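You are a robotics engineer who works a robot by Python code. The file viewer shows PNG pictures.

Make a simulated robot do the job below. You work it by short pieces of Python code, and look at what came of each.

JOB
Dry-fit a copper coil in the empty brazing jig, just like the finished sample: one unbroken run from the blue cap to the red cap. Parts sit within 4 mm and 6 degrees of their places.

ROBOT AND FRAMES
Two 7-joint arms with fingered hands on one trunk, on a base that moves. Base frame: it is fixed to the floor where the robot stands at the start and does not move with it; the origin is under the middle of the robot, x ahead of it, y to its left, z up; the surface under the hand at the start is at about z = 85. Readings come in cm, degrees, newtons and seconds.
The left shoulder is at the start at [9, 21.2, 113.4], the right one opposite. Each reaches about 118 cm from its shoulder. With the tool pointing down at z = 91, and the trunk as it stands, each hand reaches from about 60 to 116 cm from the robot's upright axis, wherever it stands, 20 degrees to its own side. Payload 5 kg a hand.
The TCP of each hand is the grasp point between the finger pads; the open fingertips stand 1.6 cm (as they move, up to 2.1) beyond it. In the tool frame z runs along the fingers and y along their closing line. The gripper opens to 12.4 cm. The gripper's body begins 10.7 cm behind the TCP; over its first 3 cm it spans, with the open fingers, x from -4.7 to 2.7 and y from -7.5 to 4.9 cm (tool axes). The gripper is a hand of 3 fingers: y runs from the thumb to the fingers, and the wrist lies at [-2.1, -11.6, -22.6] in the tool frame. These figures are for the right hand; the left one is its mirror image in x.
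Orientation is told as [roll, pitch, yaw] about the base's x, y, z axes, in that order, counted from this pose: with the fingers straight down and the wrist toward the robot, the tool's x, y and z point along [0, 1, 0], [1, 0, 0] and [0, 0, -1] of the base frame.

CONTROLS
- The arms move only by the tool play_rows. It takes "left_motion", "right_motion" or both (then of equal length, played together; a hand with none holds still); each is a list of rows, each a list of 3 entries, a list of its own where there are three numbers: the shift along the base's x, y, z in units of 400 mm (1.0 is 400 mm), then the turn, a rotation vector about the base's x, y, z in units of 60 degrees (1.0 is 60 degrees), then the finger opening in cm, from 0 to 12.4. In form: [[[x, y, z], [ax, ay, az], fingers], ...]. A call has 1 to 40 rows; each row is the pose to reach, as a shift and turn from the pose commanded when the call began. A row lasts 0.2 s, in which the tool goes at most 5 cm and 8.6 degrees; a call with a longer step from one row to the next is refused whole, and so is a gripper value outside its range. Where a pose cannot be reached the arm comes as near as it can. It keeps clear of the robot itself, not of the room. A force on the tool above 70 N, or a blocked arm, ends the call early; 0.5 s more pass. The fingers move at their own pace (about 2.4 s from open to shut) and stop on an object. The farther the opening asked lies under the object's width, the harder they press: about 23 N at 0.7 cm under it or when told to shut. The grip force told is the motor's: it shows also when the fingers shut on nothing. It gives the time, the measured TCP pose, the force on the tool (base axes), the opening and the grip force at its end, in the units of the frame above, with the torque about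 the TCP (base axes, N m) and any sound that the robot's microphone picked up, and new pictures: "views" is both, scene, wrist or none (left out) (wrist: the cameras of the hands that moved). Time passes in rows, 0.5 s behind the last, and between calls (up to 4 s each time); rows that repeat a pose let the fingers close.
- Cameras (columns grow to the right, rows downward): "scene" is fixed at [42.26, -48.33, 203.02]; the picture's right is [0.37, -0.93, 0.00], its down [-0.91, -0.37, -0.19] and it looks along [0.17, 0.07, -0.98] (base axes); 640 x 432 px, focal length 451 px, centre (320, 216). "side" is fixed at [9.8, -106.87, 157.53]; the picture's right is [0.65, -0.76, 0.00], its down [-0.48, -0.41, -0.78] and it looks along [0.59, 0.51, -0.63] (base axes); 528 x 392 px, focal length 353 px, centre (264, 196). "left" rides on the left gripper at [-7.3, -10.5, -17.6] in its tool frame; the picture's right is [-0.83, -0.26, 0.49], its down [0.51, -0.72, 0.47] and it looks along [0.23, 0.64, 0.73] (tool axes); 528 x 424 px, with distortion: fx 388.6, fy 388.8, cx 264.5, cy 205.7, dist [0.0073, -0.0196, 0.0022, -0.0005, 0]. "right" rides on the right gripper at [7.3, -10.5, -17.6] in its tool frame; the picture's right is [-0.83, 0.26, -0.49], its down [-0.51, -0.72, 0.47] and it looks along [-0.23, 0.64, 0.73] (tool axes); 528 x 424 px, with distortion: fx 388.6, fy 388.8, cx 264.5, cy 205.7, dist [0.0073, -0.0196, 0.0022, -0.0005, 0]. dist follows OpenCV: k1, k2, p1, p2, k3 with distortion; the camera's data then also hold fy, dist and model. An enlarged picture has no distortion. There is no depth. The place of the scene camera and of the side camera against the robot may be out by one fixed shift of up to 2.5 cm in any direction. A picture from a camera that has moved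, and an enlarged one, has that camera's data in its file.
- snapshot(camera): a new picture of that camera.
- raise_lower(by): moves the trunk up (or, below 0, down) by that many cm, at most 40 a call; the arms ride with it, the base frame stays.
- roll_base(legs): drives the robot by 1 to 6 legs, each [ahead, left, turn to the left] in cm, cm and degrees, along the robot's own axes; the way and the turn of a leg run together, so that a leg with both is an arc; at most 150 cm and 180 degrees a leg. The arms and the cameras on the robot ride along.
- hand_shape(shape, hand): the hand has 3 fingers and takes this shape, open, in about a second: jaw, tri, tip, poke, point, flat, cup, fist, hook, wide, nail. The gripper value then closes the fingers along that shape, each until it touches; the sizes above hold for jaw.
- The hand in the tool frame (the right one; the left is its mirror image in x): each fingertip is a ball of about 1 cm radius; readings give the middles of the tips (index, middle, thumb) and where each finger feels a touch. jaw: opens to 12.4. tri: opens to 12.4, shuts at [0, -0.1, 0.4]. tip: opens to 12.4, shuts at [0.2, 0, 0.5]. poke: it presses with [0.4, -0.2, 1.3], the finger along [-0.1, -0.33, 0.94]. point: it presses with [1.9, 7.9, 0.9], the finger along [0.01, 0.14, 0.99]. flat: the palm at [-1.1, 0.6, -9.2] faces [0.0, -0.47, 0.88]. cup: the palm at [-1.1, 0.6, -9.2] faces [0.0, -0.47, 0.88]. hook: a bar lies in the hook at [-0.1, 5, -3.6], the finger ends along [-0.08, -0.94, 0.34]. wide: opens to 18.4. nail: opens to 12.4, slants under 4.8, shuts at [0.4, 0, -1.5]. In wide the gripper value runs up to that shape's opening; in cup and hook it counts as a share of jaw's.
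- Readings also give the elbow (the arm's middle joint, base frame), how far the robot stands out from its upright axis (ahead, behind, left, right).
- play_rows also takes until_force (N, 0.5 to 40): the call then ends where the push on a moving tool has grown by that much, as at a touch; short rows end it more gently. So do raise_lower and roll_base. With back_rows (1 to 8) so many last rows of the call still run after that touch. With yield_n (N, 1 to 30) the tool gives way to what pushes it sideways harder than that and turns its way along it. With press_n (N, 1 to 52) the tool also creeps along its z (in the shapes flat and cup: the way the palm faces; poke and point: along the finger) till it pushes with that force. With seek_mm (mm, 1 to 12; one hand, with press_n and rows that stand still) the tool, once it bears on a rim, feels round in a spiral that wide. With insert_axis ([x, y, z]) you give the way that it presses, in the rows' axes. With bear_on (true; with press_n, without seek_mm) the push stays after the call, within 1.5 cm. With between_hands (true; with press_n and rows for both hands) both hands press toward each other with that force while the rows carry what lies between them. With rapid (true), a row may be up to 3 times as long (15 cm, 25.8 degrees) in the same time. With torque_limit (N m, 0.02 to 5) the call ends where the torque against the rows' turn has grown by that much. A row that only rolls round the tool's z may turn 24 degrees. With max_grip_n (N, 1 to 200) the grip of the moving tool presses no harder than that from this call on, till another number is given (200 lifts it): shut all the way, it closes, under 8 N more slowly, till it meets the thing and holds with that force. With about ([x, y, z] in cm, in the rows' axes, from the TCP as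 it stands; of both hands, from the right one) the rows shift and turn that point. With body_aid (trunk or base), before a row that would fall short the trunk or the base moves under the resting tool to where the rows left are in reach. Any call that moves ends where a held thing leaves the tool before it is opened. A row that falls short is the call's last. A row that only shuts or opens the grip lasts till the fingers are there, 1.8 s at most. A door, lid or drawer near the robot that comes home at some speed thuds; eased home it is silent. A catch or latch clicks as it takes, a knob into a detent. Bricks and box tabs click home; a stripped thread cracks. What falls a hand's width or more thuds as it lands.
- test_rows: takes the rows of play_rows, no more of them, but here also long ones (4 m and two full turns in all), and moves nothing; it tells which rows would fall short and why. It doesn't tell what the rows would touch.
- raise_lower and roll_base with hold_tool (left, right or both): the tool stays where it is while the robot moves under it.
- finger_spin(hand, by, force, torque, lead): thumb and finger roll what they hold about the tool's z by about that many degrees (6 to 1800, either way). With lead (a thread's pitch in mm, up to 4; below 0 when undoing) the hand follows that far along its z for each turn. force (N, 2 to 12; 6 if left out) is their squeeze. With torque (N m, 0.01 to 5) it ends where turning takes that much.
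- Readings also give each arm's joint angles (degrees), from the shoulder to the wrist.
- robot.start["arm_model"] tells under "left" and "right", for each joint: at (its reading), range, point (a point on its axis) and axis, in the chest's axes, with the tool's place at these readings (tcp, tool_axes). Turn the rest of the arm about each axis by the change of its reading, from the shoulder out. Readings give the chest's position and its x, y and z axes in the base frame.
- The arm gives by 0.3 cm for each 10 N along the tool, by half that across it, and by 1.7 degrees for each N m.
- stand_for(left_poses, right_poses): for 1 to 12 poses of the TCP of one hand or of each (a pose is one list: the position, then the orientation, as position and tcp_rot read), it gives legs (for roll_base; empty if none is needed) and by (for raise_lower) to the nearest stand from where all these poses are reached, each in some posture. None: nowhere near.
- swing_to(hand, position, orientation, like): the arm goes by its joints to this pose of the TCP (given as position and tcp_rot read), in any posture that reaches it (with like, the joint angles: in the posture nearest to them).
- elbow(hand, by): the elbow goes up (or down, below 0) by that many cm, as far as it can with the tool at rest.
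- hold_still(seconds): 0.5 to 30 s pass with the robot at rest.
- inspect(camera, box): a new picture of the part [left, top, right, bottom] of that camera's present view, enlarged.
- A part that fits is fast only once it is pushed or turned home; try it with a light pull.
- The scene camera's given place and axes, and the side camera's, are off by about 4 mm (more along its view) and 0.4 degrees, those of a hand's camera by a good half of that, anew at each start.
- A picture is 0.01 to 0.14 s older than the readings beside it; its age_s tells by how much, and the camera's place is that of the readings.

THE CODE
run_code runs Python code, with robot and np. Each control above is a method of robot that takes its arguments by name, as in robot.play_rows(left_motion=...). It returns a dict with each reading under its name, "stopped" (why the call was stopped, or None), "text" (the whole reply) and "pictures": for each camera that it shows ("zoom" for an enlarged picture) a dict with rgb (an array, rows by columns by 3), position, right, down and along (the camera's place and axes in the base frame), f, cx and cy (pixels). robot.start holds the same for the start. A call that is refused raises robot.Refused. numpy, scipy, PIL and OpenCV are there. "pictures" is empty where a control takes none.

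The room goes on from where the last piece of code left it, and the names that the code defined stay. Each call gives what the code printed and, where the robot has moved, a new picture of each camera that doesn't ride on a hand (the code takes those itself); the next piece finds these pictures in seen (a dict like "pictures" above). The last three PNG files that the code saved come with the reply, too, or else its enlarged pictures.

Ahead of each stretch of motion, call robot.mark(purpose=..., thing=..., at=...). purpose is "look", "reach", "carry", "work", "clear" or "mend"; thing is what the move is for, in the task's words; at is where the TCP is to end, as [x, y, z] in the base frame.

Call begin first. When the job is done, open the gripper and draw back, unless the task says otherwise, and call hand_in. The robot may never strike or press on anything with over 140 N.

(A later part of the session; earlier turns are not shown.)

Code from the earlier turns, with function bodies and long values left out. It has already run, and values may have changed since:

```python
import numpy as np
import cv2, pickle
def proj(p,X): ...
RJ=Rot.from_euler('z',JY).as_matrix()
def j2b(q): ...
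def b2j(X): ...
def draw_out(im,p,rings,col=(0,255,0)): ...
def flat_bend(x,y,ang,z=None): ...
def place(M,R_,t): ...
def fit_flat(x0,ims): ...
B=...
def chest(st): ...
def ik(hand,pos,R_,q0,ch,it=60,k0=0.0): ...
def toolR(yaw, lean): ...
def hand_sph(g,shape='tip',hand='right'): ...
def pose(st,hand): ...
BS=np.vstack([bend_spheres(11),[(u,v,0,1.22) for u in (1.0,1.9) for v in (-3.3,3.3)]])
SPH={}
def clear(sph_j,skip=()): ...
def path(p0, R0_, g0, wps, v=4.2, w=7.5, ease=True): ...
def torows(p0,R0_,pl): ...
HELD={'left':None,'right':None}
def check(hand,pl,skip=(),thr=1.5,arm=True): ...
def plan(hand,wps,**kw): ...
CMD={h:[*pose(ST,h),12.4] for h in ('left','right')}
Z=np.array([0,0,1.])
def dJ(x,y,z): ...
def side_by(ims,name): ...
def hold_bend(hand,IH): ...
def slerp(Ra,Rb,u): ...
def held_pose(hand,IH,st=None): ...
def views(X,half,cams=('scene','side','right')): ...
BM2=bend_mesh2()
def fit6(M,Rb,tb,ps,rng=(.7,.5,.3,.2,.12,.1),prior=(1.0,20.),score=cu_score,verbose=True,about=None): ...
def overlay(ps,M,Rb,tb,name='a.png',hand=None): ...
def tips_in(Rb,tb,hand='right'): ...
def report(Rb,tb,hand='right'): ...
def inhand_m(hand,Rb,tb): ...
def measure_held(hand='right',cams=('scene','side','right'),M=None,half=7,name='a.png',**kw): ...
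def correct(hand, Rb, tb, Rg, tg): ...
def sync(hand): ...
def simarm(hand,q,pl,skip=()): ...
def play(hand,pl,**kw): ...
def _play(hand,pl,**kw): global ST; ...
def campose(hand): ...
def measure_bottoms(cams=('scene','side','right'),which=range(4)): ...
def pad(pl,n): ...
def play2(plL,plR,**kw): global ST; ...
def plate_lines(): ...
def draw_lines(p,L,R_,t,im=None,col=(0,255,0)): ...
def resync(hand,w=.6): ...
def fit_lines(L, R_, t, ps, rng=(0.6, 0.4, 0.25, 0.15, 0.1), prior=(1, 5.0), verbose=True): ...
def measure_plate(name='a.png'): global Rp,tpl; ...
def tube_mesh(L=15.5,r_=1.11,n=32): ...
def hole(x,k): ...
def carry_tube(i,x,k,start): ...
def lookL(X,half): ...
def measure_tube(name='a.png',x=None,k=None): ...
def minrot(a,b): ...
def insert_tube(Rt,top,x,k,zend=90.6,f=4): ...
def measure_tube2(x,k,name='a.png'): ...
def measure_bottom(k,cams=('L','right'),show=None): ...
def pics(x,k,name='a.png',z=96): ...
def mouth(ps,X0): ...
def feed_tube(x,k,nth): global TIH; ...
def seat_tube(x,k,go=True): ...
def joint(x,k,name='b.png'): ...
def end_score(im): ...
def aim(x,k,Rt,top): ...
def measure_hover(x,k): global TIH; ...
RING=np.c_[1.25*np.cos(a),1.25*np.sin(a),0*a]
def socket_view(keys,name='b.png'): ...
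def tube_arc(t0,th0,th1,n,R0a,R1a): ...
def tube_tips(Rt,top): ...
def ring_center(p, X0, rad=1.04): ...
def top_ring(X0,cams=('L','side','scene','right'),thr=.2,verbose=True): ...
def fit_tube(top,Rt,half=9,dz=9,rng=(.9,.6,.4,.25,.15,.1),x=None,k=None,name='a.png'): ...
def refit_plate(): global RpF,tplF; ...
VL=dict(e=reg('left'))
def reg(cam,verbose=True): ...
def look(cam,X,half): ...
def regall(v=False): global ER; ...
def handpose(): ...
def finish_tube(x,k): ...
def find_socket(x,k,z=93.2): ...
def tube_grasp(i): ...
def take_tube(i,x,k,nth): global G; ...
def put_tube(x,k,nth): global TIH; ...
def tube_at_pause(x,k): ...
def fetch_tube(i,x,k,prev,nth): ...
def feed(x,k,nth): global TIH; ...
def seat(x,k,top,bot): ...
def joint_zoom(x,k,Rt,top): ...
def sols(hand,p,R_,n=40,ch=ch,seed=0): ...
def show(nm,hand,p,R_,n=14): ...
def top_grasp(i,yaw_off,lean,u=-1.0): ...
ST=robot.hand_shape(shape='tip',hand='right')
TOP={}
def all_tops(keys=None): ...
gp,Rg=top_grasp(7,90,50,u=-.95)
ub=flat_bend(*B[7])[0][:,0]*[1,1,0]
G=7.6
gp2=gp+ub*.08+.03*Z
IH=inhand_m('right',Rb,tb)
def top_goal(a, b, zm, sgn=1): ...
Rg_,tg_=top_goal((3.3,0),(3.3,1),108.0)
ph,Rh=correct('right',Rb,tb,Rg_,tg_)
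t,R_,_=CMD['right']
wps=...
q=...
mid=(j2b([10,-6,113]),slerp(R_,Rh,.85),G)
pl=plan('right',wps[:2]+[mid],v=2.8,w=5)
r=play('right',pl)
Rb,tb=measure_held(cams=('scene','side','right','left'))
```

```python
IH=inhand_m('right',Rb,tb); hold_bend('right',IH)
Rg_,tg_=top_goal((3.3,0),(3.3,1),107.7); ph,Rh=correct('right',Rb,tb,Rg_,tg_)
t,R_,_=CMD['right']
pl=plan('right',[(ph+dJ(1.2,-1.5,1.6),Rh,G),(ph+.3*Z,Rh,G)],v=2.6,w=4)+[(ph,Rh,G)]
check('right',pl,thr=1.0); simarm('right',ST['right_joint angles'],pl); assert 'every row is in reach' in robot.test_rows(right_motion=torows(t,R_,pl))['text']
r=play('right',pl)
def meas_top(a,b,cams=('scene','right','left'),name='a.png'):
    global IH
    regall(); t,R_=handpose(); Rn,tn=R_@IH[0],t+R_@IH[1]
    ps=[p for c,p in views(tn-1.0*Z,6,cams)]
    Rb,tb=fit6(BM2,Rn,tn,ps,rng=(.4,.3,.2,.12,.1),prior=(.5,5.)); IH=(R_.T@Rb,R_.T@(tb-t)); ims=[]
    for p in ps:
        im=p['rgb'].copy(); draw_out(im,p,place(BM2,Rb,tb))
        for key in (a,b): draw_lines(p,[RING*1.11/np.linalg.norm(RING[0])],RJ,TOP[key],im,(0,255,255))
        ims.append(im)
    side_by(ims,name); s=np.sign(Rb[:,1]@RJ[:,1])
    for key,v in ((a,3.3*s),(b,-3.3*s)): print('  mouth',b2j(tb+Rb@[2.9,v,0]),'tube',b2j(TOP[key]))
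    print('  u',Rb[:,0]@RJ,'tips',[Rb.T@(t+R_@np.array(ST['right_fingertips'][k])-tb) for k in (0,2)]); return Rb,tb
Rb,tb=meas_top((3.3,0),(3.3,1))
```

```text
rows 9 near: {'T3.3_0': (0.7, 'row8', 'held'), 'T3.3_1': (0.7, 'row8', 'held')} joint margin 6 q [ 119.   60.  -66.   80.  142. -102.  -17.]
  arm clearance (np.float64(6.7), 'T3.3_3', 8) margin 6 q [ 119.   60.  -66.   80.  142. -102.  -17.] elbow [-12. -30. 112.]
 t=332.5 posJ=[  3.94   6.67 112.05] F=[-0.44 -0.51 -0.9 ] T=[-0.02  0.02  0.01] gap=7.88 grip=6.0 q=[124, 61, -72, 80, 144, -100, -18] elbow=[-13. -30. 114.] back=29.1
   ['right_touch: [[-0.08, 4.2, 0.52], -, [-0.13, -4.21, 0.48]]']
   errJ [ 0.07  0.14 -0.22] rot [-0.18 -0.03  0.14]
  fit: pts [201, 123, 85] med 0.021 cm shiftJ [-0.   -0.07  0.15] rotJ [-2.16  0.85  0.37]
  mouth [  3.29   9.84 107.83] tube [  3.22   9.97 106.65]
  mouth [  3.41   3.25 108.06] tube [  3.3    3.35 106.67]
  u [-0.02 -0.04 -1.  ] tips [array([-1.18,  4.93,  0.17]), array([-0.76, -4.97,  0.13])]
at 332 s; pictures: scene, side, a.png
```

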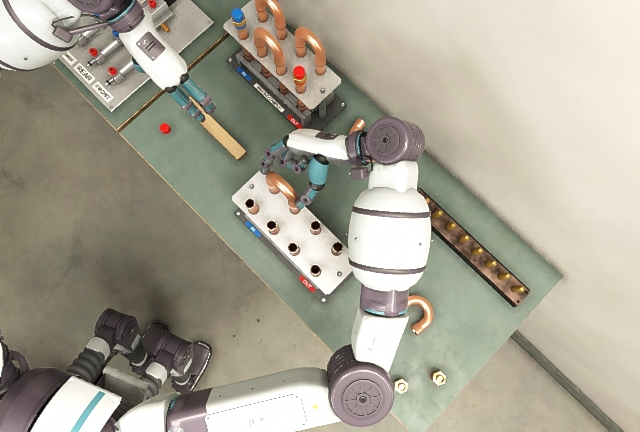

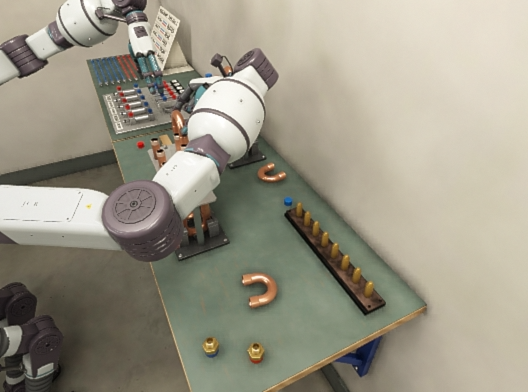

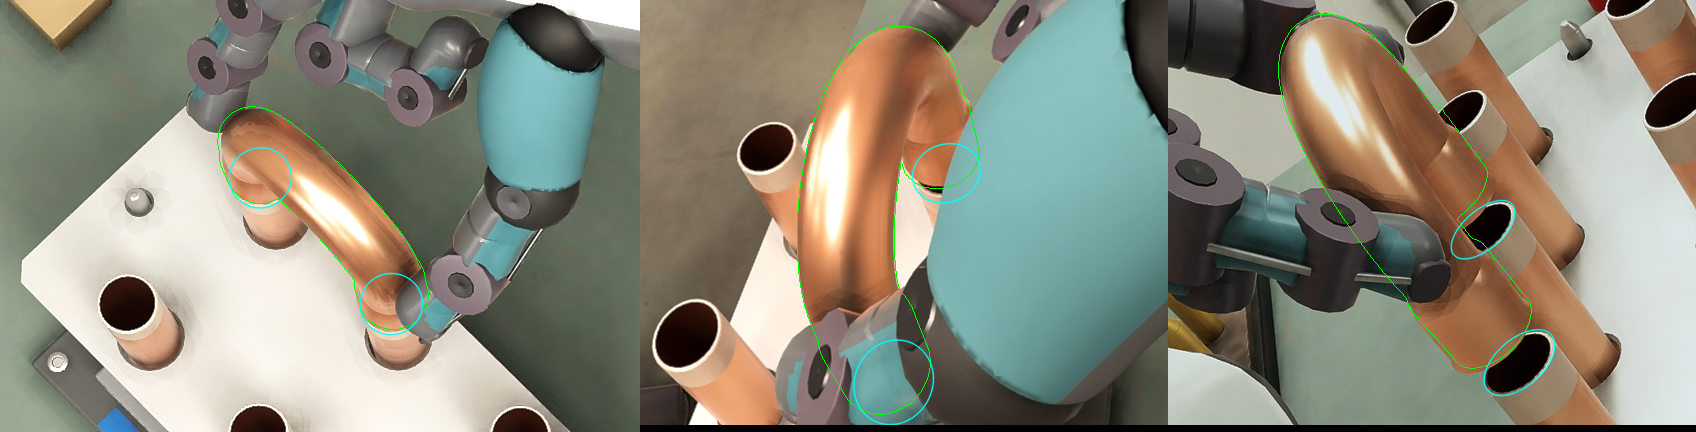

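```python
def mouth_views(a,b,Rb,tb,name='b.png'):
    ims=[]
    for c,X_,h in (('left',(TOP[a]+TOP[b])/2+.6*Z,3.2),('right',TOP[a]+.5*Z,2.2),('scene',(TOP[a]+TOP[b])/2+Z,5),('side',(TOP[a]+TOP[b])/2+2*Z,5)):
        p=look(c,X_,h)
        if p is None: continue
        im=p['rgb'].copy(); draw_out(im,p,place(BM2,Rb,tb))
        for key in (a,b): draw_lines(p,[RING*1.11/np.linalg.norm(RING[0])],RJ,TOP[key],im,(0,255,255))
        ims.append(im)
    side_by(ims,name)
mouth_views((3.3,0),(3.3,1),Rb,tb); print(BM2.shape, BM2[:4,0], BM2[-4:,0])
```

```text
(55, 48, 3) [[ 2.9  -4.52  0.  ]
 [ 2.57 -4.52  0.  ]
 [ 2.23 -4.52  0.  ]
 [ 1.9  -4.52  0.  ]] [[1.9  4.52 0.  ]
 [2.23 4.52 0.  ]
 [2.57 4.52 0.  ]
 [2.9  4.52 0.  ]]
at 332 s; pictures: none, as the robot has not moved
```

View /workdir/runs/start0/b.png

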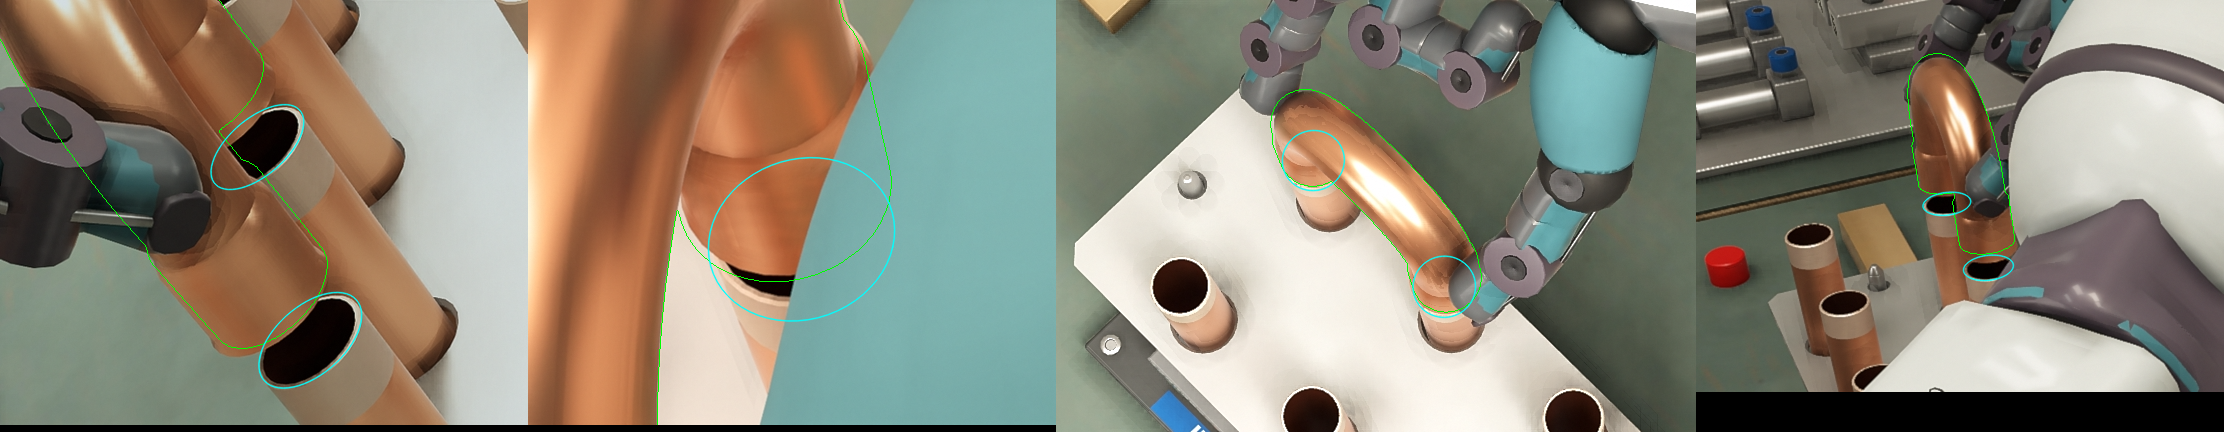

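```python
def meas_top(a,b,cams=('scene','side','left'),name='a.png',reg_=True):
    global IH
    VL['e']=reg('left',False); t,R_=campose('right'); Rn,tn=R_@IH[0],t+R_@IH[1]
    ps=[p for c,p in views(tn-.6*Z,5.2,cams)]
    Rb,tb=fit6(BM2,Rn,tn,ps,rng=(.4,.3,.2,.12,.1),prior=(.5,5.)); IH=(R_.T@Rb,R_.T@(tb-t)); ims=[]
    for p in ps:
        im=p['rgb'].copy(); draw_out(im,p,place(BM2,Rb,tb))
        for key in (a,b): draw_lines(p,[RING*1.11/np.linalg.norm(RING[0])],RJ,TOP[key],im,(0,255,255))
        ims.append(im)
    side_by(ims,name); s=np.sign(Rb[:,1]@RJ[:,1])
    for key,v in ((a,3.3*s),(b,-3.3*s)): print('  mouth',b2j(tb+Rb@[2.9,v,0]),'tube',b2j(TOP[key]))
    print('  u',Rb[:,0]@RJ,'tips',[Rb.T@(t+R_@np.array(ST['right_fingertips'][k])-tb) for k in (0,2)]); return Rb,tb
Rb,tb=meas_top((3.3,0),(3.3,1))
```

```text
fit: pts [206, 151, 85] med 0.016 cm shiftJ [ 0.02 -0.08 -0.18] rotJ [ 1.58  0.4  -0.52]
  mouth [  3.31   9.84 107.74] tube [  3.22   9.97 106.65]
  mouth [  3.38   3.24 107.79] tube [  3.3    3.35 106.67]
  u [-0.02 -0.01 -1.  ] tips [array([-1.22,  5.05,  0.11]), array([-1.08, -4.87,  0.15])]
at 332 s; pictures: a.png
```

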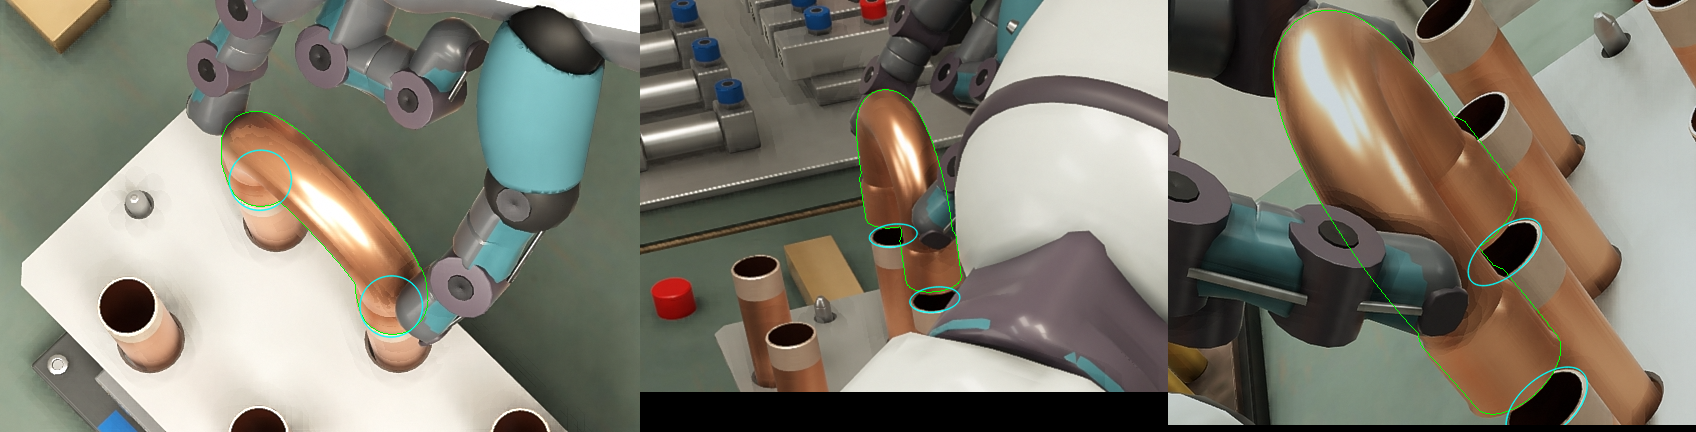

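```python
def lower_top(a,b,Rb,tb,sgn=1,f=3,z0=107.2,z1=104.6):
    Rg_,tg_=top_goal(a,b,z0,sgn); p0,Rh=correct('right',Rb,tb,Rg_,tg_)
    pl=plan('right',[(p0,Rh,G)],v=.25,w=.7,ease=False); pl+=path(*pl[-1],[(p0+(z1-z0)*Z,Rh,G)],v=.25,ease=False)
    r=play('right',pl,until_force=f); return r
robot.mark(purpose='work',thing='push the first top return bend onto tubes B1 and B2',at=j2b([3.9,6.6,109.4]).tolist())
r=lower_top((3.3,0),(3.3,1),Rb,tb)
Rb,tb=meas_top((3.3,0),(3.3,1))
```

```text
t=335.9 posJ=[  3.66   6.59 109.48] F=[ 0.37 -0.61  1.3 ] T=[-0.08  0.   -0.02] gap=7.84 grip=6.6 q=[121, 62, -71, 82, 143, -98, -20] elbow=[-13. -31. 112.] back=29.1
   ['right_touch: [[-0.07, 4.17, 0.67], -, [0.0, -4.2, 0.55]]', "stopped in row 14 (right hand): the force on the tool changed by as much as was asked; the commanded pose now lies on the row's line, as far along as the tool got"]
   errJ [-0.01 -0.02  0.36] rot [-0.23  0.17 -0.01]
  fit: pts [194, 144, 76] med 0.017 cm shiftJ [-0.15  0.06  0.25] rotJ [ 1.45 -0.04 -0.56]
  mouth [  3.18   9.93 105.23] tube [  3.22   9.97 106.65]
  mouth [  3.18   3.33 105.07] tube [  3.3    3.35 106.67]
  u [-0.    0.02 -1.  ] tips [array([-0.85,  5.01,  0.21]), array([-1.1 , -4.95,  0.23])]
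at 336 s; pictures: scene, side, a.png
```

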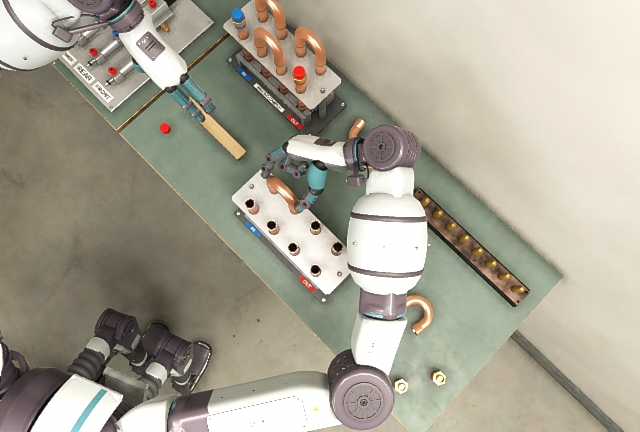

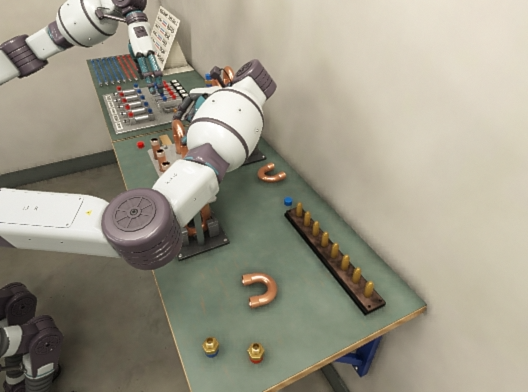

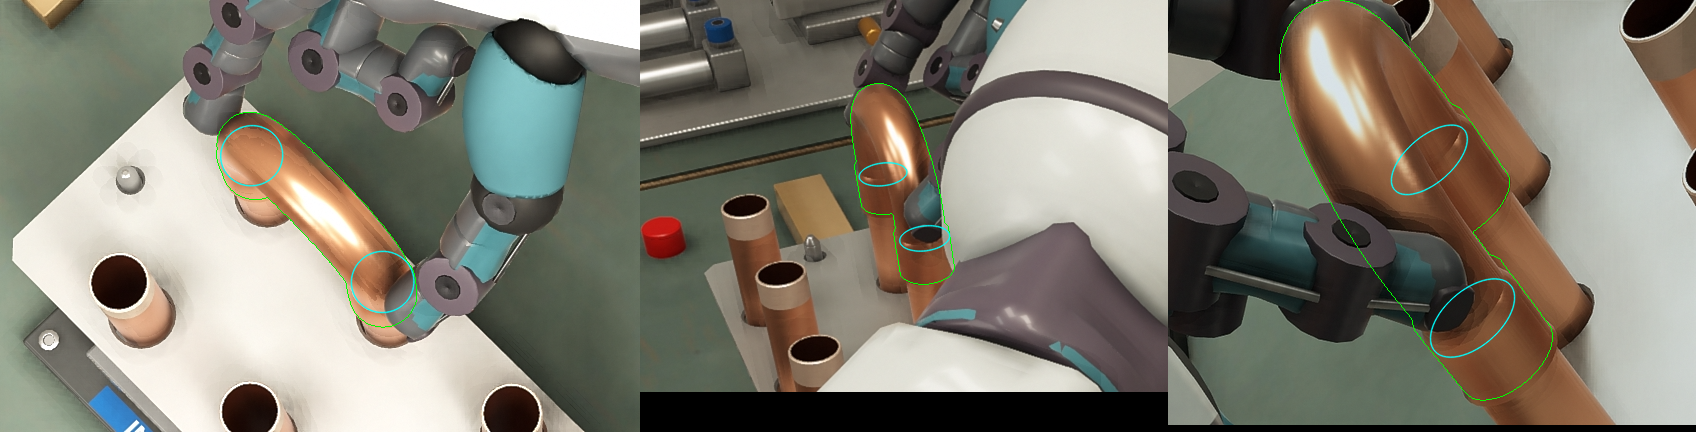

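```python
SPH['top1']=np.c_[b2j(BS[:,:3]@Rb.T+tb),BS[:,3]]
p=look('side',j2b([7.5,-33,86]),8); q_=look('scene',j2b([7.5,-33,86]),8)
R2,t2=fit6(BM2,*flat_bend(7.5,-33,162),[p,q_],rng=(.7,.5,.3,.2,.1),prior=(1,10.)); print(b2j(t2),np.degrees(np.arctan2(*(R2[:,0]@RJ)[[1,0]])),R2[:,2]@RJ)
overlay([p,q_],BM2,R2,t2)
B[5]=np.array([*b2j(t2)[:2],np.degrees(np.arctan2(*(R2[:,0]@RJ)[[1,0]]))])
for a in (25,30,35,40,45):
    show(f'pick {a}','right',j2b([8.5,-33,86.5]),toolR(B[5][2]-90,-a),20)
    show(f'   place {90-a}','right',j2b([3,-6.6,109.3]),toolR(90,90-a),12)
```

```text
fit: pts [199, 67] med 0.038 cm shiftJ [ 0.07 -0.02 -0.2 ] rotJ [-16.96   4.67   6.51]
[  7.57 -33.02  85.98] 168.04464834194783 [0.09 0.29 0.95]
pick 25 [(30, [-6, 111, 0, 63, -14, 85, 94], [-23, -40, 124]), (22, [-40, 97, 61, 63, 139, -93, -71], [-26, -44, 114]), (19, [102, 84, -73, 63, -48, 96, 112], [-27, -44, 111])]
   place 65 [(6, [164, -17, 110, 138, -60, -107, 153], [-23, 20, 142]), (6, [58, 132, -37, 138, -53, -11, 94], [-47, -42, 142]), (6, [28, 58, 41, 138, -108, 67, 119], [-36, -42, 89])]
pick 30 [(25, [-14, 115, -1, 58, -6, 90, 91], [-20, -37, 124]), (18, [-43, 100, 61, 58, 143, -97, -71], [-24, -43, 114]), (14, [-52, 99, 73, 58, -40, 98, 110], [-24, -43, 113])]
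   place 60 [(8, [28, 61, 41, 136, -104, 69, 122], [-35, -43, 92]), (8, [58, 132, -35, 136, -63, -5, 108], [-47, -42, 142]), (8, [7, 69, 54, 136, 78, -56, -54], [-39, -48, 100])]
pick 35 [(19, [-21, 118, -1, 53, 1, 96, 91], [-17, -35, 123]), (14, [-28, 133, -29, 53, -149, -101, -105], [-12, -26, 125]), (14, [-46, 103, 61, 53, 146, -101, -71], [-22, -41, 114])]
   place 55 [(10, [29, 65, 40, 134, -101, 70, 125], [-35, -44, 95]), (10, [66, 124, -34, 134, -77, 9, 124], [-47, -46, 136]), (10, [7, 72, 55, 134, 82, -59, -53], [-38, -48, 101])]
pick 40 [(13, [-28, 121, -2, 47, 7, 102, 90], [-15, -33, 121]), (9, [-50, 106, 61, 47, 149, -106, -71], [-20, -39, 113]), (9, [-32, 132, -25, 47, -149, -106, -101], [-11, -26, 122])]
   place 50 [(12, [29, 68, 39, 132, -97, 72, 128], [-34, -45, 97]), (12, [71, 118, -34, 132, -74, 21, 122], [-45, -48, 131]), (12, [8, 74, 54, 132, 86, -62, -51], [-37, -48, 103])]
pick 45 [(6, [-35, 123, -2, 41, 13, 109, 91], [-13, -31, 119]), (4, [-54, 109, 62, 41, 152, -111, -70], [-18, -37, 112]), (3, [-57, 109, 68, 41, -30, 112, 111], [-19, -38, 111])]
   place 45 [(14, [30, 71, 38, 130, -93, 73, 130], [-33, -46, 100]), (14, [72, 115, -32, 130, -70, 29, 122], [-44, -48, 129]), (14, [9, 77, 53, 130, 90, -64, -50], [-36, -48, 105])]
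at 336 s; pictures: a.png
```

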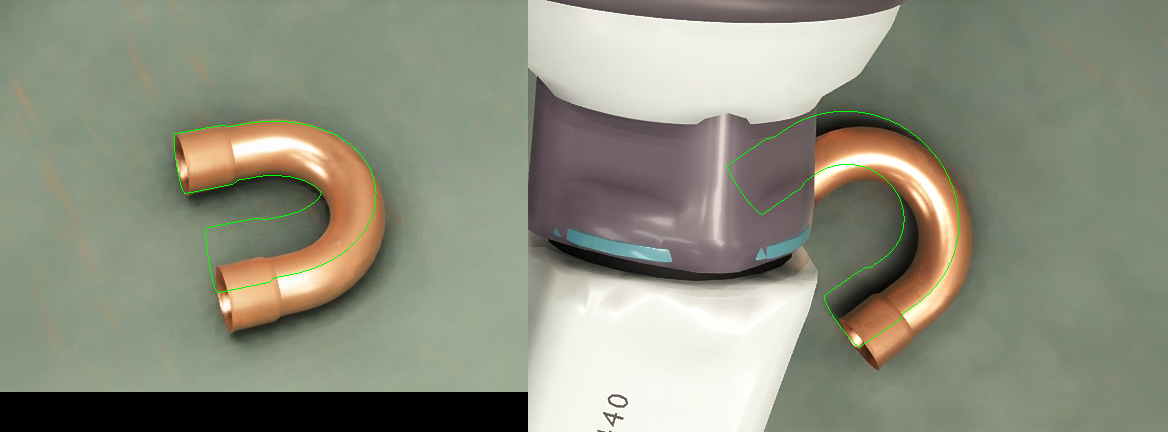

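```python
x_,f_=fit_flat([7.8,-33.7,170],[look('side',j2b([7.5,-33.5,86]),11)]); print(x_,f_)
R2,t2=fit6(BM2,*flat_bend(*x_),[p,q_],rng=(.3,.2,.1),prior=(.3,2.)); print(b2j(t2),np.degrees(np.arctan2(*(R2[:,0]@RJ)[[1,0]])),R2[:,2]@RJ)
overlay([p,q_],BM2,R2,t2)
B[5]=np.array([*b2j(t2)[:2],np.degrees(np.arctan2(*(R2[:,0]@RJ)[[1,0]]))]); Rb5,tb5=flat_bend(*B[5]); SPH['b5']=np.c_[b2j(BS[:,:3]@Rb5.T+tb5),BS[:,3]]
gp,Rg=top_grasp(5,-90,-38,u=-.95); t,R_,_=CMD['right']; HELD['right']=None
rel=[(t,R_,9.4),(t+.2*Z,R_,9.8),(t+.9*Z-R_[:,2]*.4,R_,9.9)]
pre=gp+4*Z-Rg[:,2]*1
pl=path(*rel[-1],[(t+dJ(4,0,4),R_,10),(j2b([13,-12,110]),slerp(R_,Rg,.5),10),(gp+dJ(2,2,10),Rg,10),(pre,Rg,10)])
check('right',pl,thr=2.0); q1=simarm('right',ST['right_joint angles'],pl); print(robot.test_rows(right_motion=torows(t,R_,rel+pl))['text'])
Rp=toolR(90,52); pp=j2b([3,-6.6,112]); 
pl2=path(gp,Rg,8,[(gp+8*Z,Rg,8),(j2b([9,-24,108]),slerp(Rg,Rp,.4),8),(j2b([6,-12,114]),slerp(Rg,Rp,.85),8),(pp,Rp,8),(pp-2.7*Z,Rp,8)],v=2.8,w=5)
q=q1
for k,(p_,Rq,g) in enumerate(pl2):
    q,err,m,pts=ik('right',p_,Rq,q,chest(ST),8,.02)
    if k%3==0 or k==len(pl2)-1: print(k,np.round(q),round(err,2),np.round(b2j(pts[3])))
print(robot.test_rows(right_motion=torows(t,R_,[rel[-1]]+pl[::2]+[(gp,Rg,10)]+pl2[::2]+[pl2[-1]]))['text'])
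```

```text
[  7.41 -34.01 170.45] -0.46066356796255337
  fit: pts [314, 267] med 0.013 cm shiftJ [ 0.04  0.02 -0.05] rotJ [-0.24 -0.03 -0.74]
[  7.45 -34.    86.13] 169.7020875909511 [ 0.03 -0.    1.  ]
 z eq 86.51  z nail 86.54
 rows 15 near: {'top1': (1.6, 'row0', 'hand1')} joint margin -1 q [ 112.   75.  -80.   46.  133. -115.  -64.]
  arm clearance (np.float64(6.7), 'T3.3_3', 0) margin -1 q [ 112.   75.  -80.   46.  133. -115.  -64.] elbow [-21. -40. 110.]
every row is in reach
right fingertips at the last pose, as now bent (base frame): [[52.3, -69.8, 90.8], [54.3, -77.2, 96.1], [46.9, -78.1, 91.0]]
0 [ 108.   76.  -81.   47.  134. -111.  -67.] 0.0 [-21. -40. 109.]
3 [ 114.   78.  -77.   52.  132. -114.  -60.] 0.0 [-23. -41. 111.]
6 [ 118.   84.  -73.   67.  129. -105.  -58.] 0.0 [-26. -44. 113.]
9 [121.  87. -68.  80. 125. -97. -57.] 0.0 [-29. -46. 114.]
12 [122.  91. -64.  93. 121. -86. -57.] 0.0 [-32. -47. 114.]
15 [122.  95. -63. 105. 116. -74. -58.] 0.0 [-35. -49. 115.]
18 [121.  98. -61. 116. 109. -63. -57.] 0.0 [-38. -49. 115.]
21 [119. 103. -63. 130.  96. -47. -52.] 0.0 [-41. -50. 115.]
23 [117. 104. -66. 133.  91. -42. -51.] 0.0 [-42. -51. 115.]
every row is in reach
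right fingertips at the last pose, as now bent (base frame): [[57.2, -41.8, 108.9], [50.4, -44.6, 114.6], [53.2, -50.9, 108.9]]
at 336 s; pictures: scene, side, a.png
```

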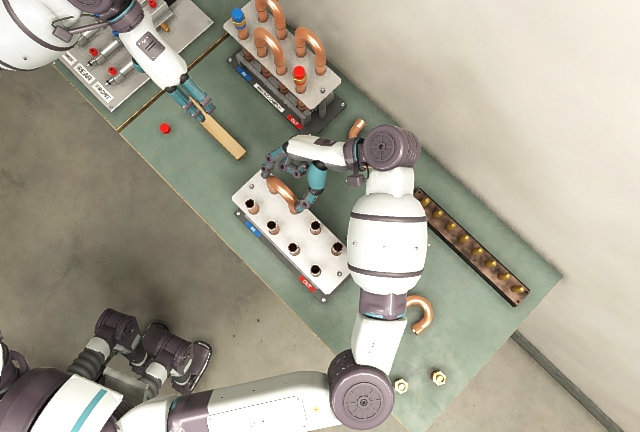

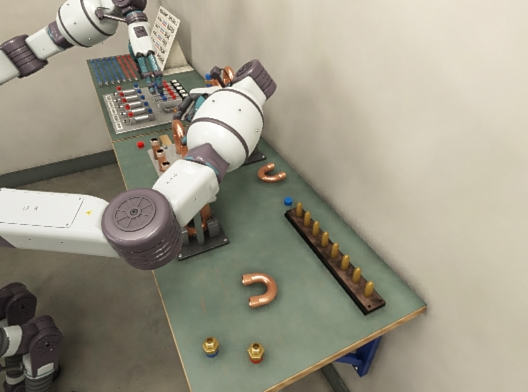

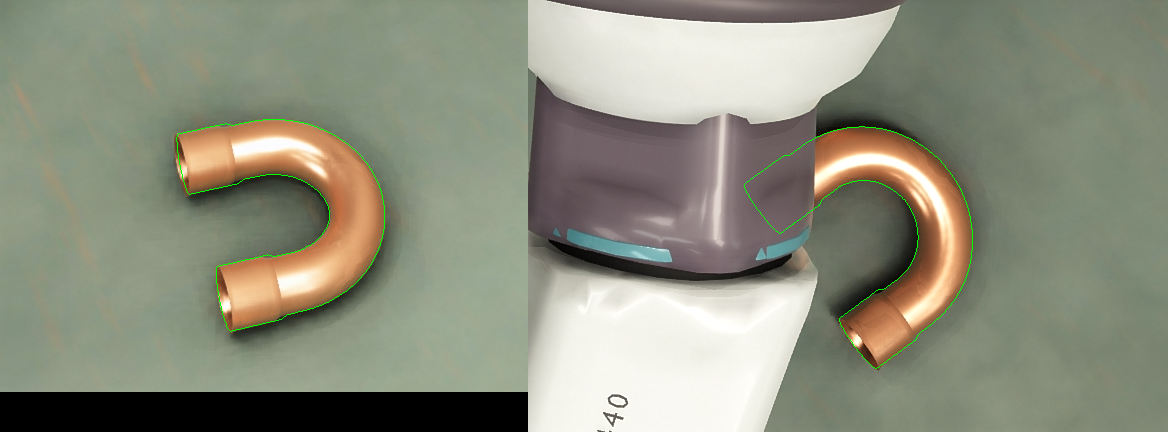

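```python
print(ST['right_fingertips'])
for a in (25,32,38):
    gp,Rg=top_grasp(5,-90,-a,u=-.95); s_=hand_sph(9.4,'tip'); W=np.c_[b2j(s_[:,:3]@Rg.T+gp),s_[:,3]]; print(a,np.round(clear(W)['b5'][-4:],2),np.round(clear(W)['table'][-4:],2))
gp,Rg=top_grasp(5,-90,-32,u=-.95); pre=gp+3.2*Z
pl=path(*rel[-1],[(t+dJ(4,0,4),slerp(R_,Rg,.2),10),(j2b([12,-12,109]),slerp(R_,Rg,.9),10),(gp+dJ(1,3,10),Rg,10),(pre,Rg,10)])
check('right',pl,thr=2.0); q1=simarm('right',ST['right_joint angles'],pl); print(robot.test_rows(right_motion=torows(t,R_,rel+pl))['text'])
p=look('scene',t-R_[:,2]*4,7); im=p['rgb'].copy()
tt,RR=campose('right')
for s in hand_sph(7.9,'tip')[-4:]:
    Xw=RR@s[:3]+tt; uv=proj(p,Xw)[0]; d=(Xw-p['position'])@p['along']; cv2.circle(im,(int(uv[0]),int(uv[1])),int(s[3]*p['f']/d),(255,0,0),1)
p2=look('left',t-R_[:,2]*4,7); im2=p2['rgb'].copy()
for s in hand_sph(7.9,'tip')[-4:]:
    Xw=RR@s[:3]+tt; uv=proj(p2,Xw)[0]; d=(Xw-p2['position'])@p2['along']; cv2.circle(im2,(int(uv[0]),int(uv[1])),int(s[3]*p2['f']/d),(255,0,0),1)
side_by([im,im2],'a.png')
```

```text
[[-0.08, 4.93, 0.53], [-1.31, -0.31, -7.11], [0.13, -5.02, 0.38]]
 z eq 86.56  z nail 86.52
25 [2.6  0.55 2.51 5.78] [4.65 2.45 3.08 6.6 ]
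 z eq 86.53  z nail 86.54
32 [2.33 0.38 2.44 5.61] [4.2  2.06 2.62 5.88]
 z eq 86.51  z nail 86.54
38 [2.13 0.25 2.39 5.49] [3.77 1.72 2.2  5.21]
 z eq 86.53  z nail 86.54
 rows 15 near: {'top1': (1.6, 'row0', 'hand1')} joint margin 5 q [ 105.   80.  -72.   54.  131. -108.  -65.]
  arm clearance (np.float64(6.9), 'T3.3_3', 0) margin 5 q [ 105.   80.  -72.   54.  131. -108.  -65.] elbow [-24. -42. 110.]
every row is in reach
right fingertips at the last pose, as now bent (base frame): [[51.8, -69.5, 89.2], [53.3, -76.6, 95.0], [46.4, -77.7, 89.4]]
at 336 s; pictures: scene, side, a.png
```

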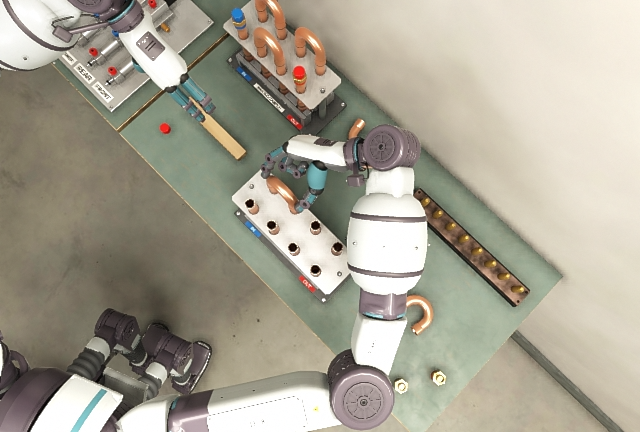

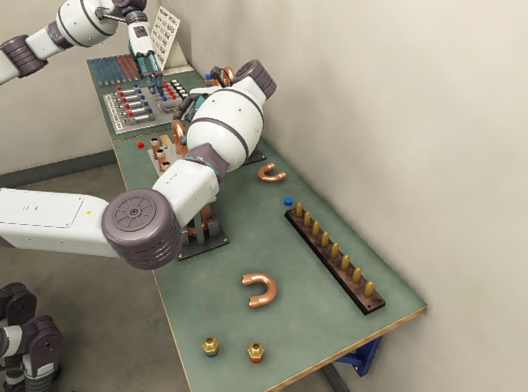

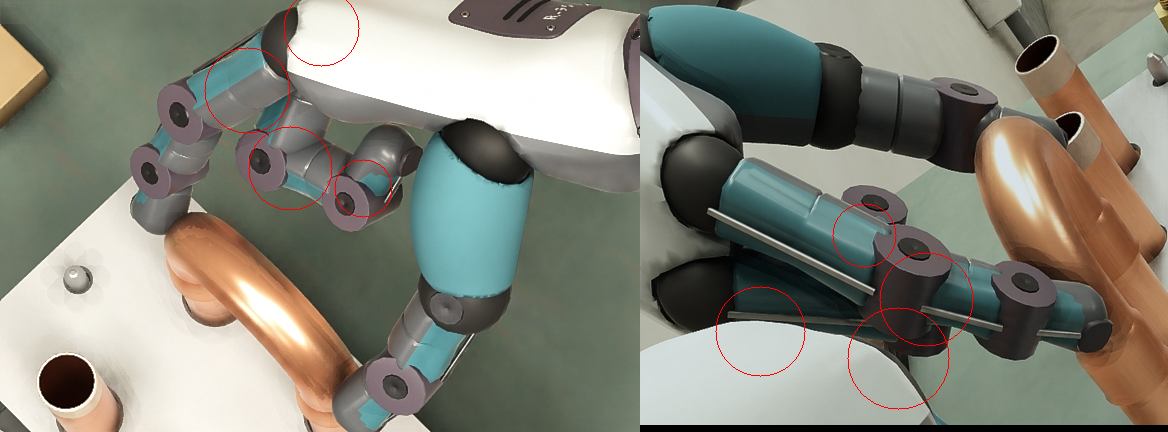

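```python
robot.mark(purpose='reach',thing='second top return bend',at=gp.tolist())
r=play('right',rel+pl)
def flat_check(i,name='a.png',cams=('scene','side','right'),refit=True):
    regall(); Rb,tb=flat_bend(*B[i]); ps=[p for c,p in views(tb+Z,8,cams)]
    R2,t2=fit6(BM2,Rb,tb,ps,rng=(.3,.2,.1),prior=(.3,2.)); print(b2j(t2),np.degrees(np.arctan2(*(R2[:,0]@RJ)[[1,0]])))
    overlay(ps,BM2,Rb,tb,name,hand='right'); print(tips_in(Rb,tb))
flat_check(5)
ps=[p for c,p in views(j2b([3.3,6.6,107.5]),6,('scene','side','left'))]
R1,t1=fit6(BM2,*top_goal((3.3,0),(3.3,1),105.15),ps,rng=(.3,.2,.1)); print('top1',b2j(t1),R1[:,0]@RJ); overlay(ps,BM2,R1,t1,'b.png')
```

```text
t=340.8 posJ=[  8.69 -34.28  89.67] F=[-0.07 -0.35 -0.5 ] T=[0.   0.02 0.01] gap=9.86 grip=0.2 q=[104, 80, -71, 54, 131, -108, -66] elbow=[-24. -42. 110.] back=29.0
   errJ [ 0.05 -0.19 -0.07] rot [ 0.1  -0.02  0.19]
  fit: pts [312, 0, 0] med 0.020 cm shiftJ [-0.25  0.29  1.68] rotJ [ 4.01 -2.65  1.24]
[  7.2  -33.71  87.86] 170.99355470176346
[array([-0.88, -5.78,  3.13]), array([-1.09,  6.18,  3.23])]
  fit: pts [211, 177, 95] med 0.012 cm shiftJ [-0.01 -0.07 -0.03] rotJ [-1.08  0.3  -0.27]
top1 [  3.25   6.59 108.02] [-0.01 -0.02 -1.  ]
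at 341 s; pictures: scene, side, a.png, b.png
```

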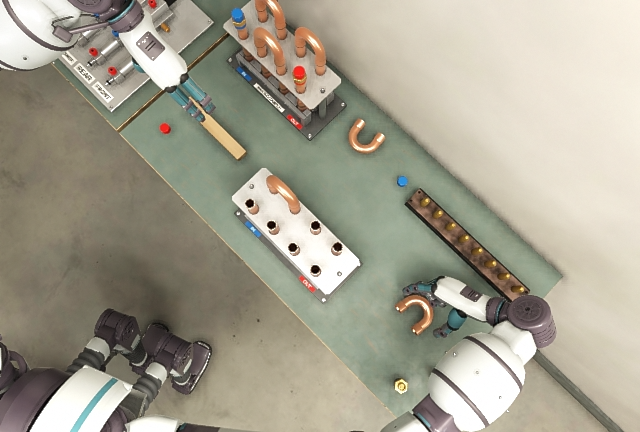

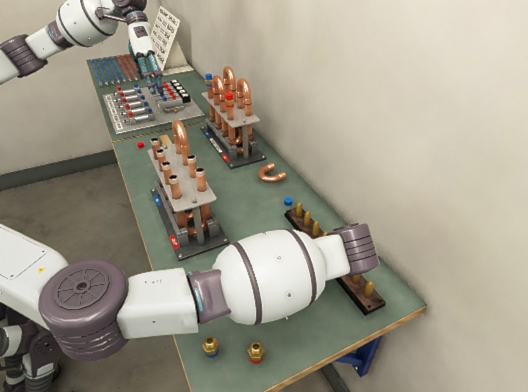

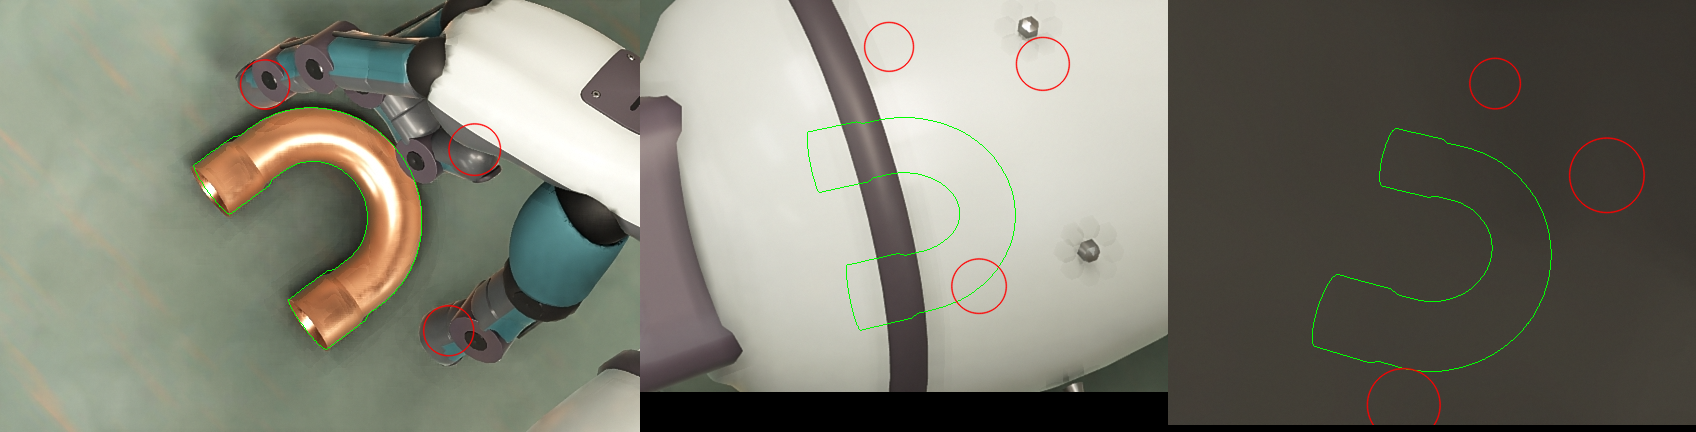

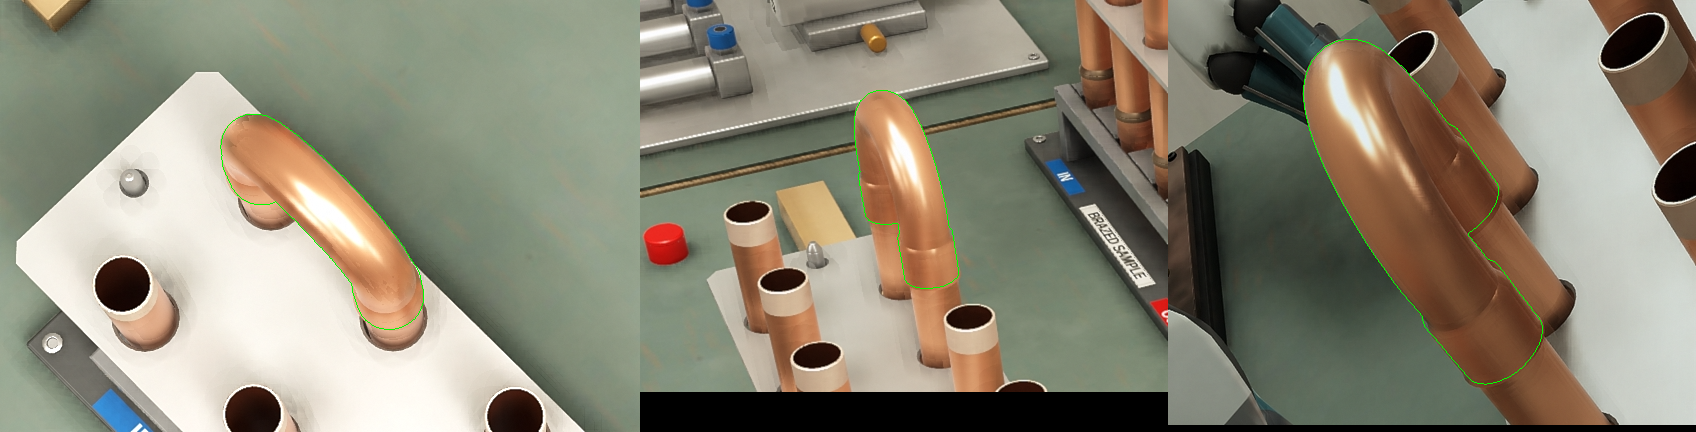

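```python
ER=np.zeros(6)
t,R_=campose('right'); e=(t-CMD['right'][0]); print('err',e@RJ); CMD['right'][0]=CMD['right'][0]+(.5*e+.5*(pose(ST,'right')[0]-CMD['right'][0]))*.7
r=play('right',[(gp+2*Z,Rg,9.7),(gp+.9*Z,Rg,9.4),(gp+.3*Z,Rg,9.3),(gp+.03*Z,Rg,9.3)],until_force=4)
print(tips_in(*flat_bend(*B[5])))
assert not r['stopped']
G=7.6; r=play('right',[(gp+.03*Z,Rg,G)]*3,max_grip_n=6); print(tips_in(*flat_bend(*B[5])))
assert 7.8<r['right_finger_gap']<9.0 and r['right_grip_force']>3
IH=inhand_m('right',*flat_bend(*B[5])); hold_bend('right',IH); SPH.pop('b5')
robot.mark(purpose='carry',thing='second top return bend onto tubes B3 and B4',at=j2b([3,-6.6,109.3]).tolist())
Rp=toolR(90,58)
r=play('right',[(gp+dz*Z,slerp(Rg,Rp,s),G) for dz,s in ((.3,0),(.9,0),(1.9,0.01),(3.1,0.03),(4.1,0.05),(4.6,0.06))])
Rn,tn=held_pose('right',IH); ps=[p for c,p in views(tn,7,('scene','side','left'))]; overlay(ps,BM2,Rn,tn)
```

```text
err [ 0.04 -0.12  0.15]
 t=342.5 posJ=[  8.66 -34.24  86.63] F=[ 0.35 -0.07  2.5 ] T=[-0.13  0.03  0.05] gap=9.49 grip=0.0 q=[106, 79, -78, 54, 133, -106, -69] elbow=[-24. -42. 110.] back=29.1
   ['right_touch: [-, -, [-0.77, -6.25, 1.47]]']
   errJ [ 0.02 -0.15  0.06] rot [-0.1   0.02  0.19]
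[array([-0.95, -5.58, -0.05]), array([-1.01,  5.69,  0.19])]
 t=343.8 posJ=[  8.63 -34.25  86.65] F=[-0.39  0.16  2.  ] T=[-0.03  0.02  0.01] gap=7.99 grip=6.6 q=[106, 79, -78, 54, 133, -106, -69] elbow=[-24. -42. 109.] back=29.1
   ['right_touch: [[-0.14, 4.52, 0.82], -, [-0.09, -4.53, 0.68]]']
   errJ [-0.01 -0.16  0.08] rot [-0.1   0.02  0.19]
[array([-0.91, -4.86,  0.04]), array([-1.04,  5.16,  0.22])]
 t=345.4 posJ=[  8.61 -34.25  90.96] F=[ 0.61  0.37 -1.  ] T=[-0.   -0.02 -0.02] gap=7.91 grip=5.7 q=[108, 83, -74, 60, 131, -104, -66] elbow=[-26. -44. 111.] back=29.1
   ['right_touch: [[0.08, 4.25, 0.64], -, [0.24, -4.19, 0.44]]']
   errJ [-0.03 -0.16 -0.18] rot [-0.36  0.05 -0.32]
at 345 s; pictures: scene, side, a.png
```

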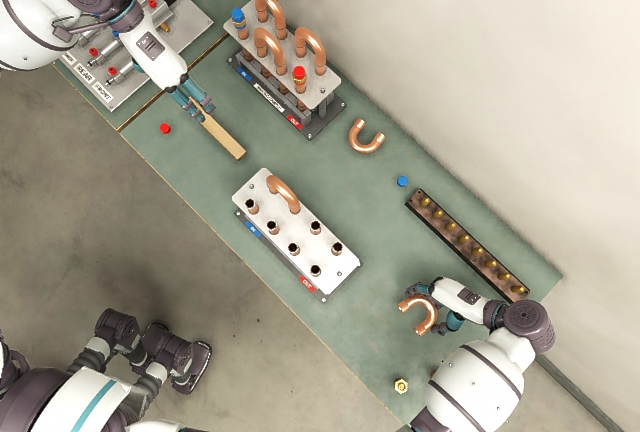

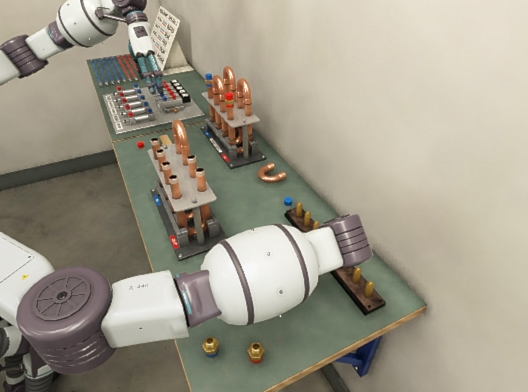

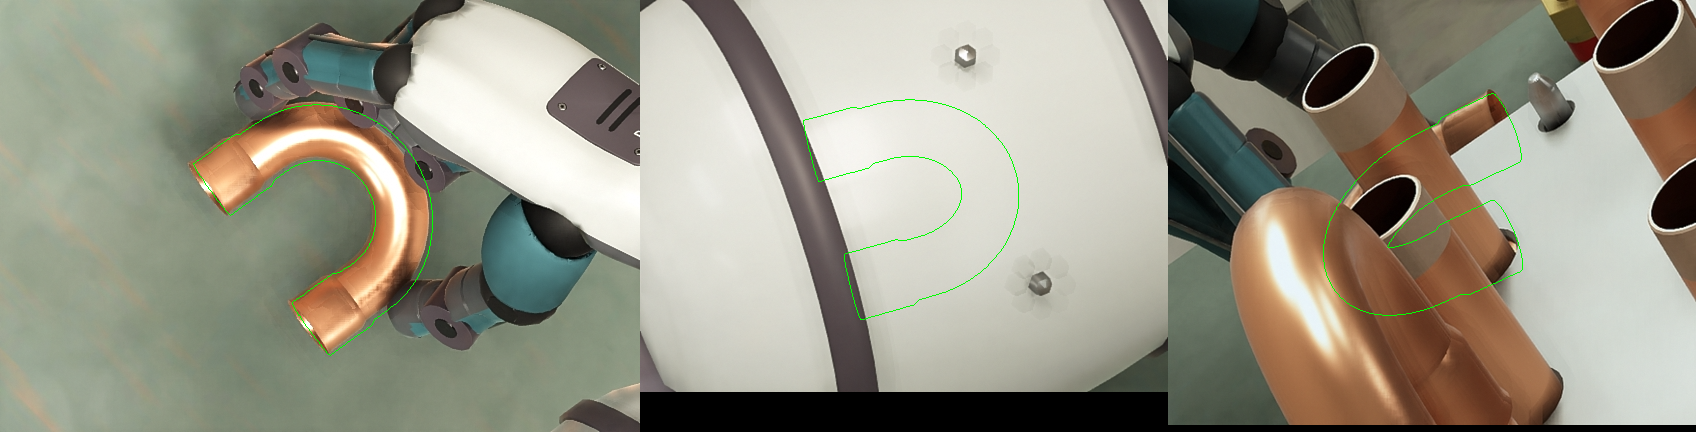

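```python
Rb,tb=held_pose('right',IH); Rg_,tg_=top_goal((3.3,2),(3.3,3),108.2,-1); ph,Rh=correct('right',Rb,tb,Rg_,tg_); print(b2j(ph),Rh[:,2]@RJ)
t,R_,_=CMD['right']
wps=[(j2b([9,-32,99]),slerp(R_,Rh,.2),G),(j2b([8.5,-23,111]),slerp(R_,Rh,.6),G),(ph+dJ(1.5,-4,2.6),slerp(R_,Rh,.97),G),(ph+.3*Z,Rh,G)]
pl=plan('right',wps,v=2.8,w=5)+[(ph,Rh,G)]
w=check('right',pl,thr=1.2); simarm('right',ST['right_joint angles'],pl); tr=robot.test_rows(right_motion=torows(t,R_,pl))['text']; assert 'every row is in reach' in tr,tr
assert all(v[0]>.8 for v in w.values())
r=play('right',pl)
Rb,tb=meas_top((3.3,2),(3.3,3))
```

```text
[  2.58  -6.45 112.31] [ 0.86  0.02 -0.51]
 rows 22 near: {} joint margin 9 q [115. 107. -63. 135.  88. -37. -53.]
  arm clearance (np.float64(14.3), 'fitB', 0) margin 9 q [115. 107. -63. 135.  88. -37. -53.] elbow [-44. -51. 116.]
 t=350.1 posJ=[  2.45  -6.41 112.32] F=[-0.72 -0.09 -1.3 ] T=[-0.03  0.03  0.03] gap=7.84 grip=5.7 q=[122, 106, -68, 136, 87, -39, -52] elbow=[-43. -51. 114.] back=29.1
   ['right_touch: [[0.12, 4.18, 0.5], -, [0.11, -4.21, 0.41]]']
   errJ [-0.13  0.05  0.01] rot [ 0.28 -0.21 -0.06]
  fit: pts [167, 120] med 0.013 cm shiftJ [-0.23 -0.21 -0.05] rotJ [1.4  2.46 0.12]
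  mouth [  2.64  -2.97 108.29] tube [  3.2   -3.29 106.67]
  mouth [  2.81  -9.57 108.13] tube [  3.33  -9.84 106.66]
  u [-0.04  0.02 -1.  ] tips [array([-0.84, -5.09, -0.17]), array([-1.22,  4.93,  0.04])]
at 350 s; pictures: scene, side, a.png
```

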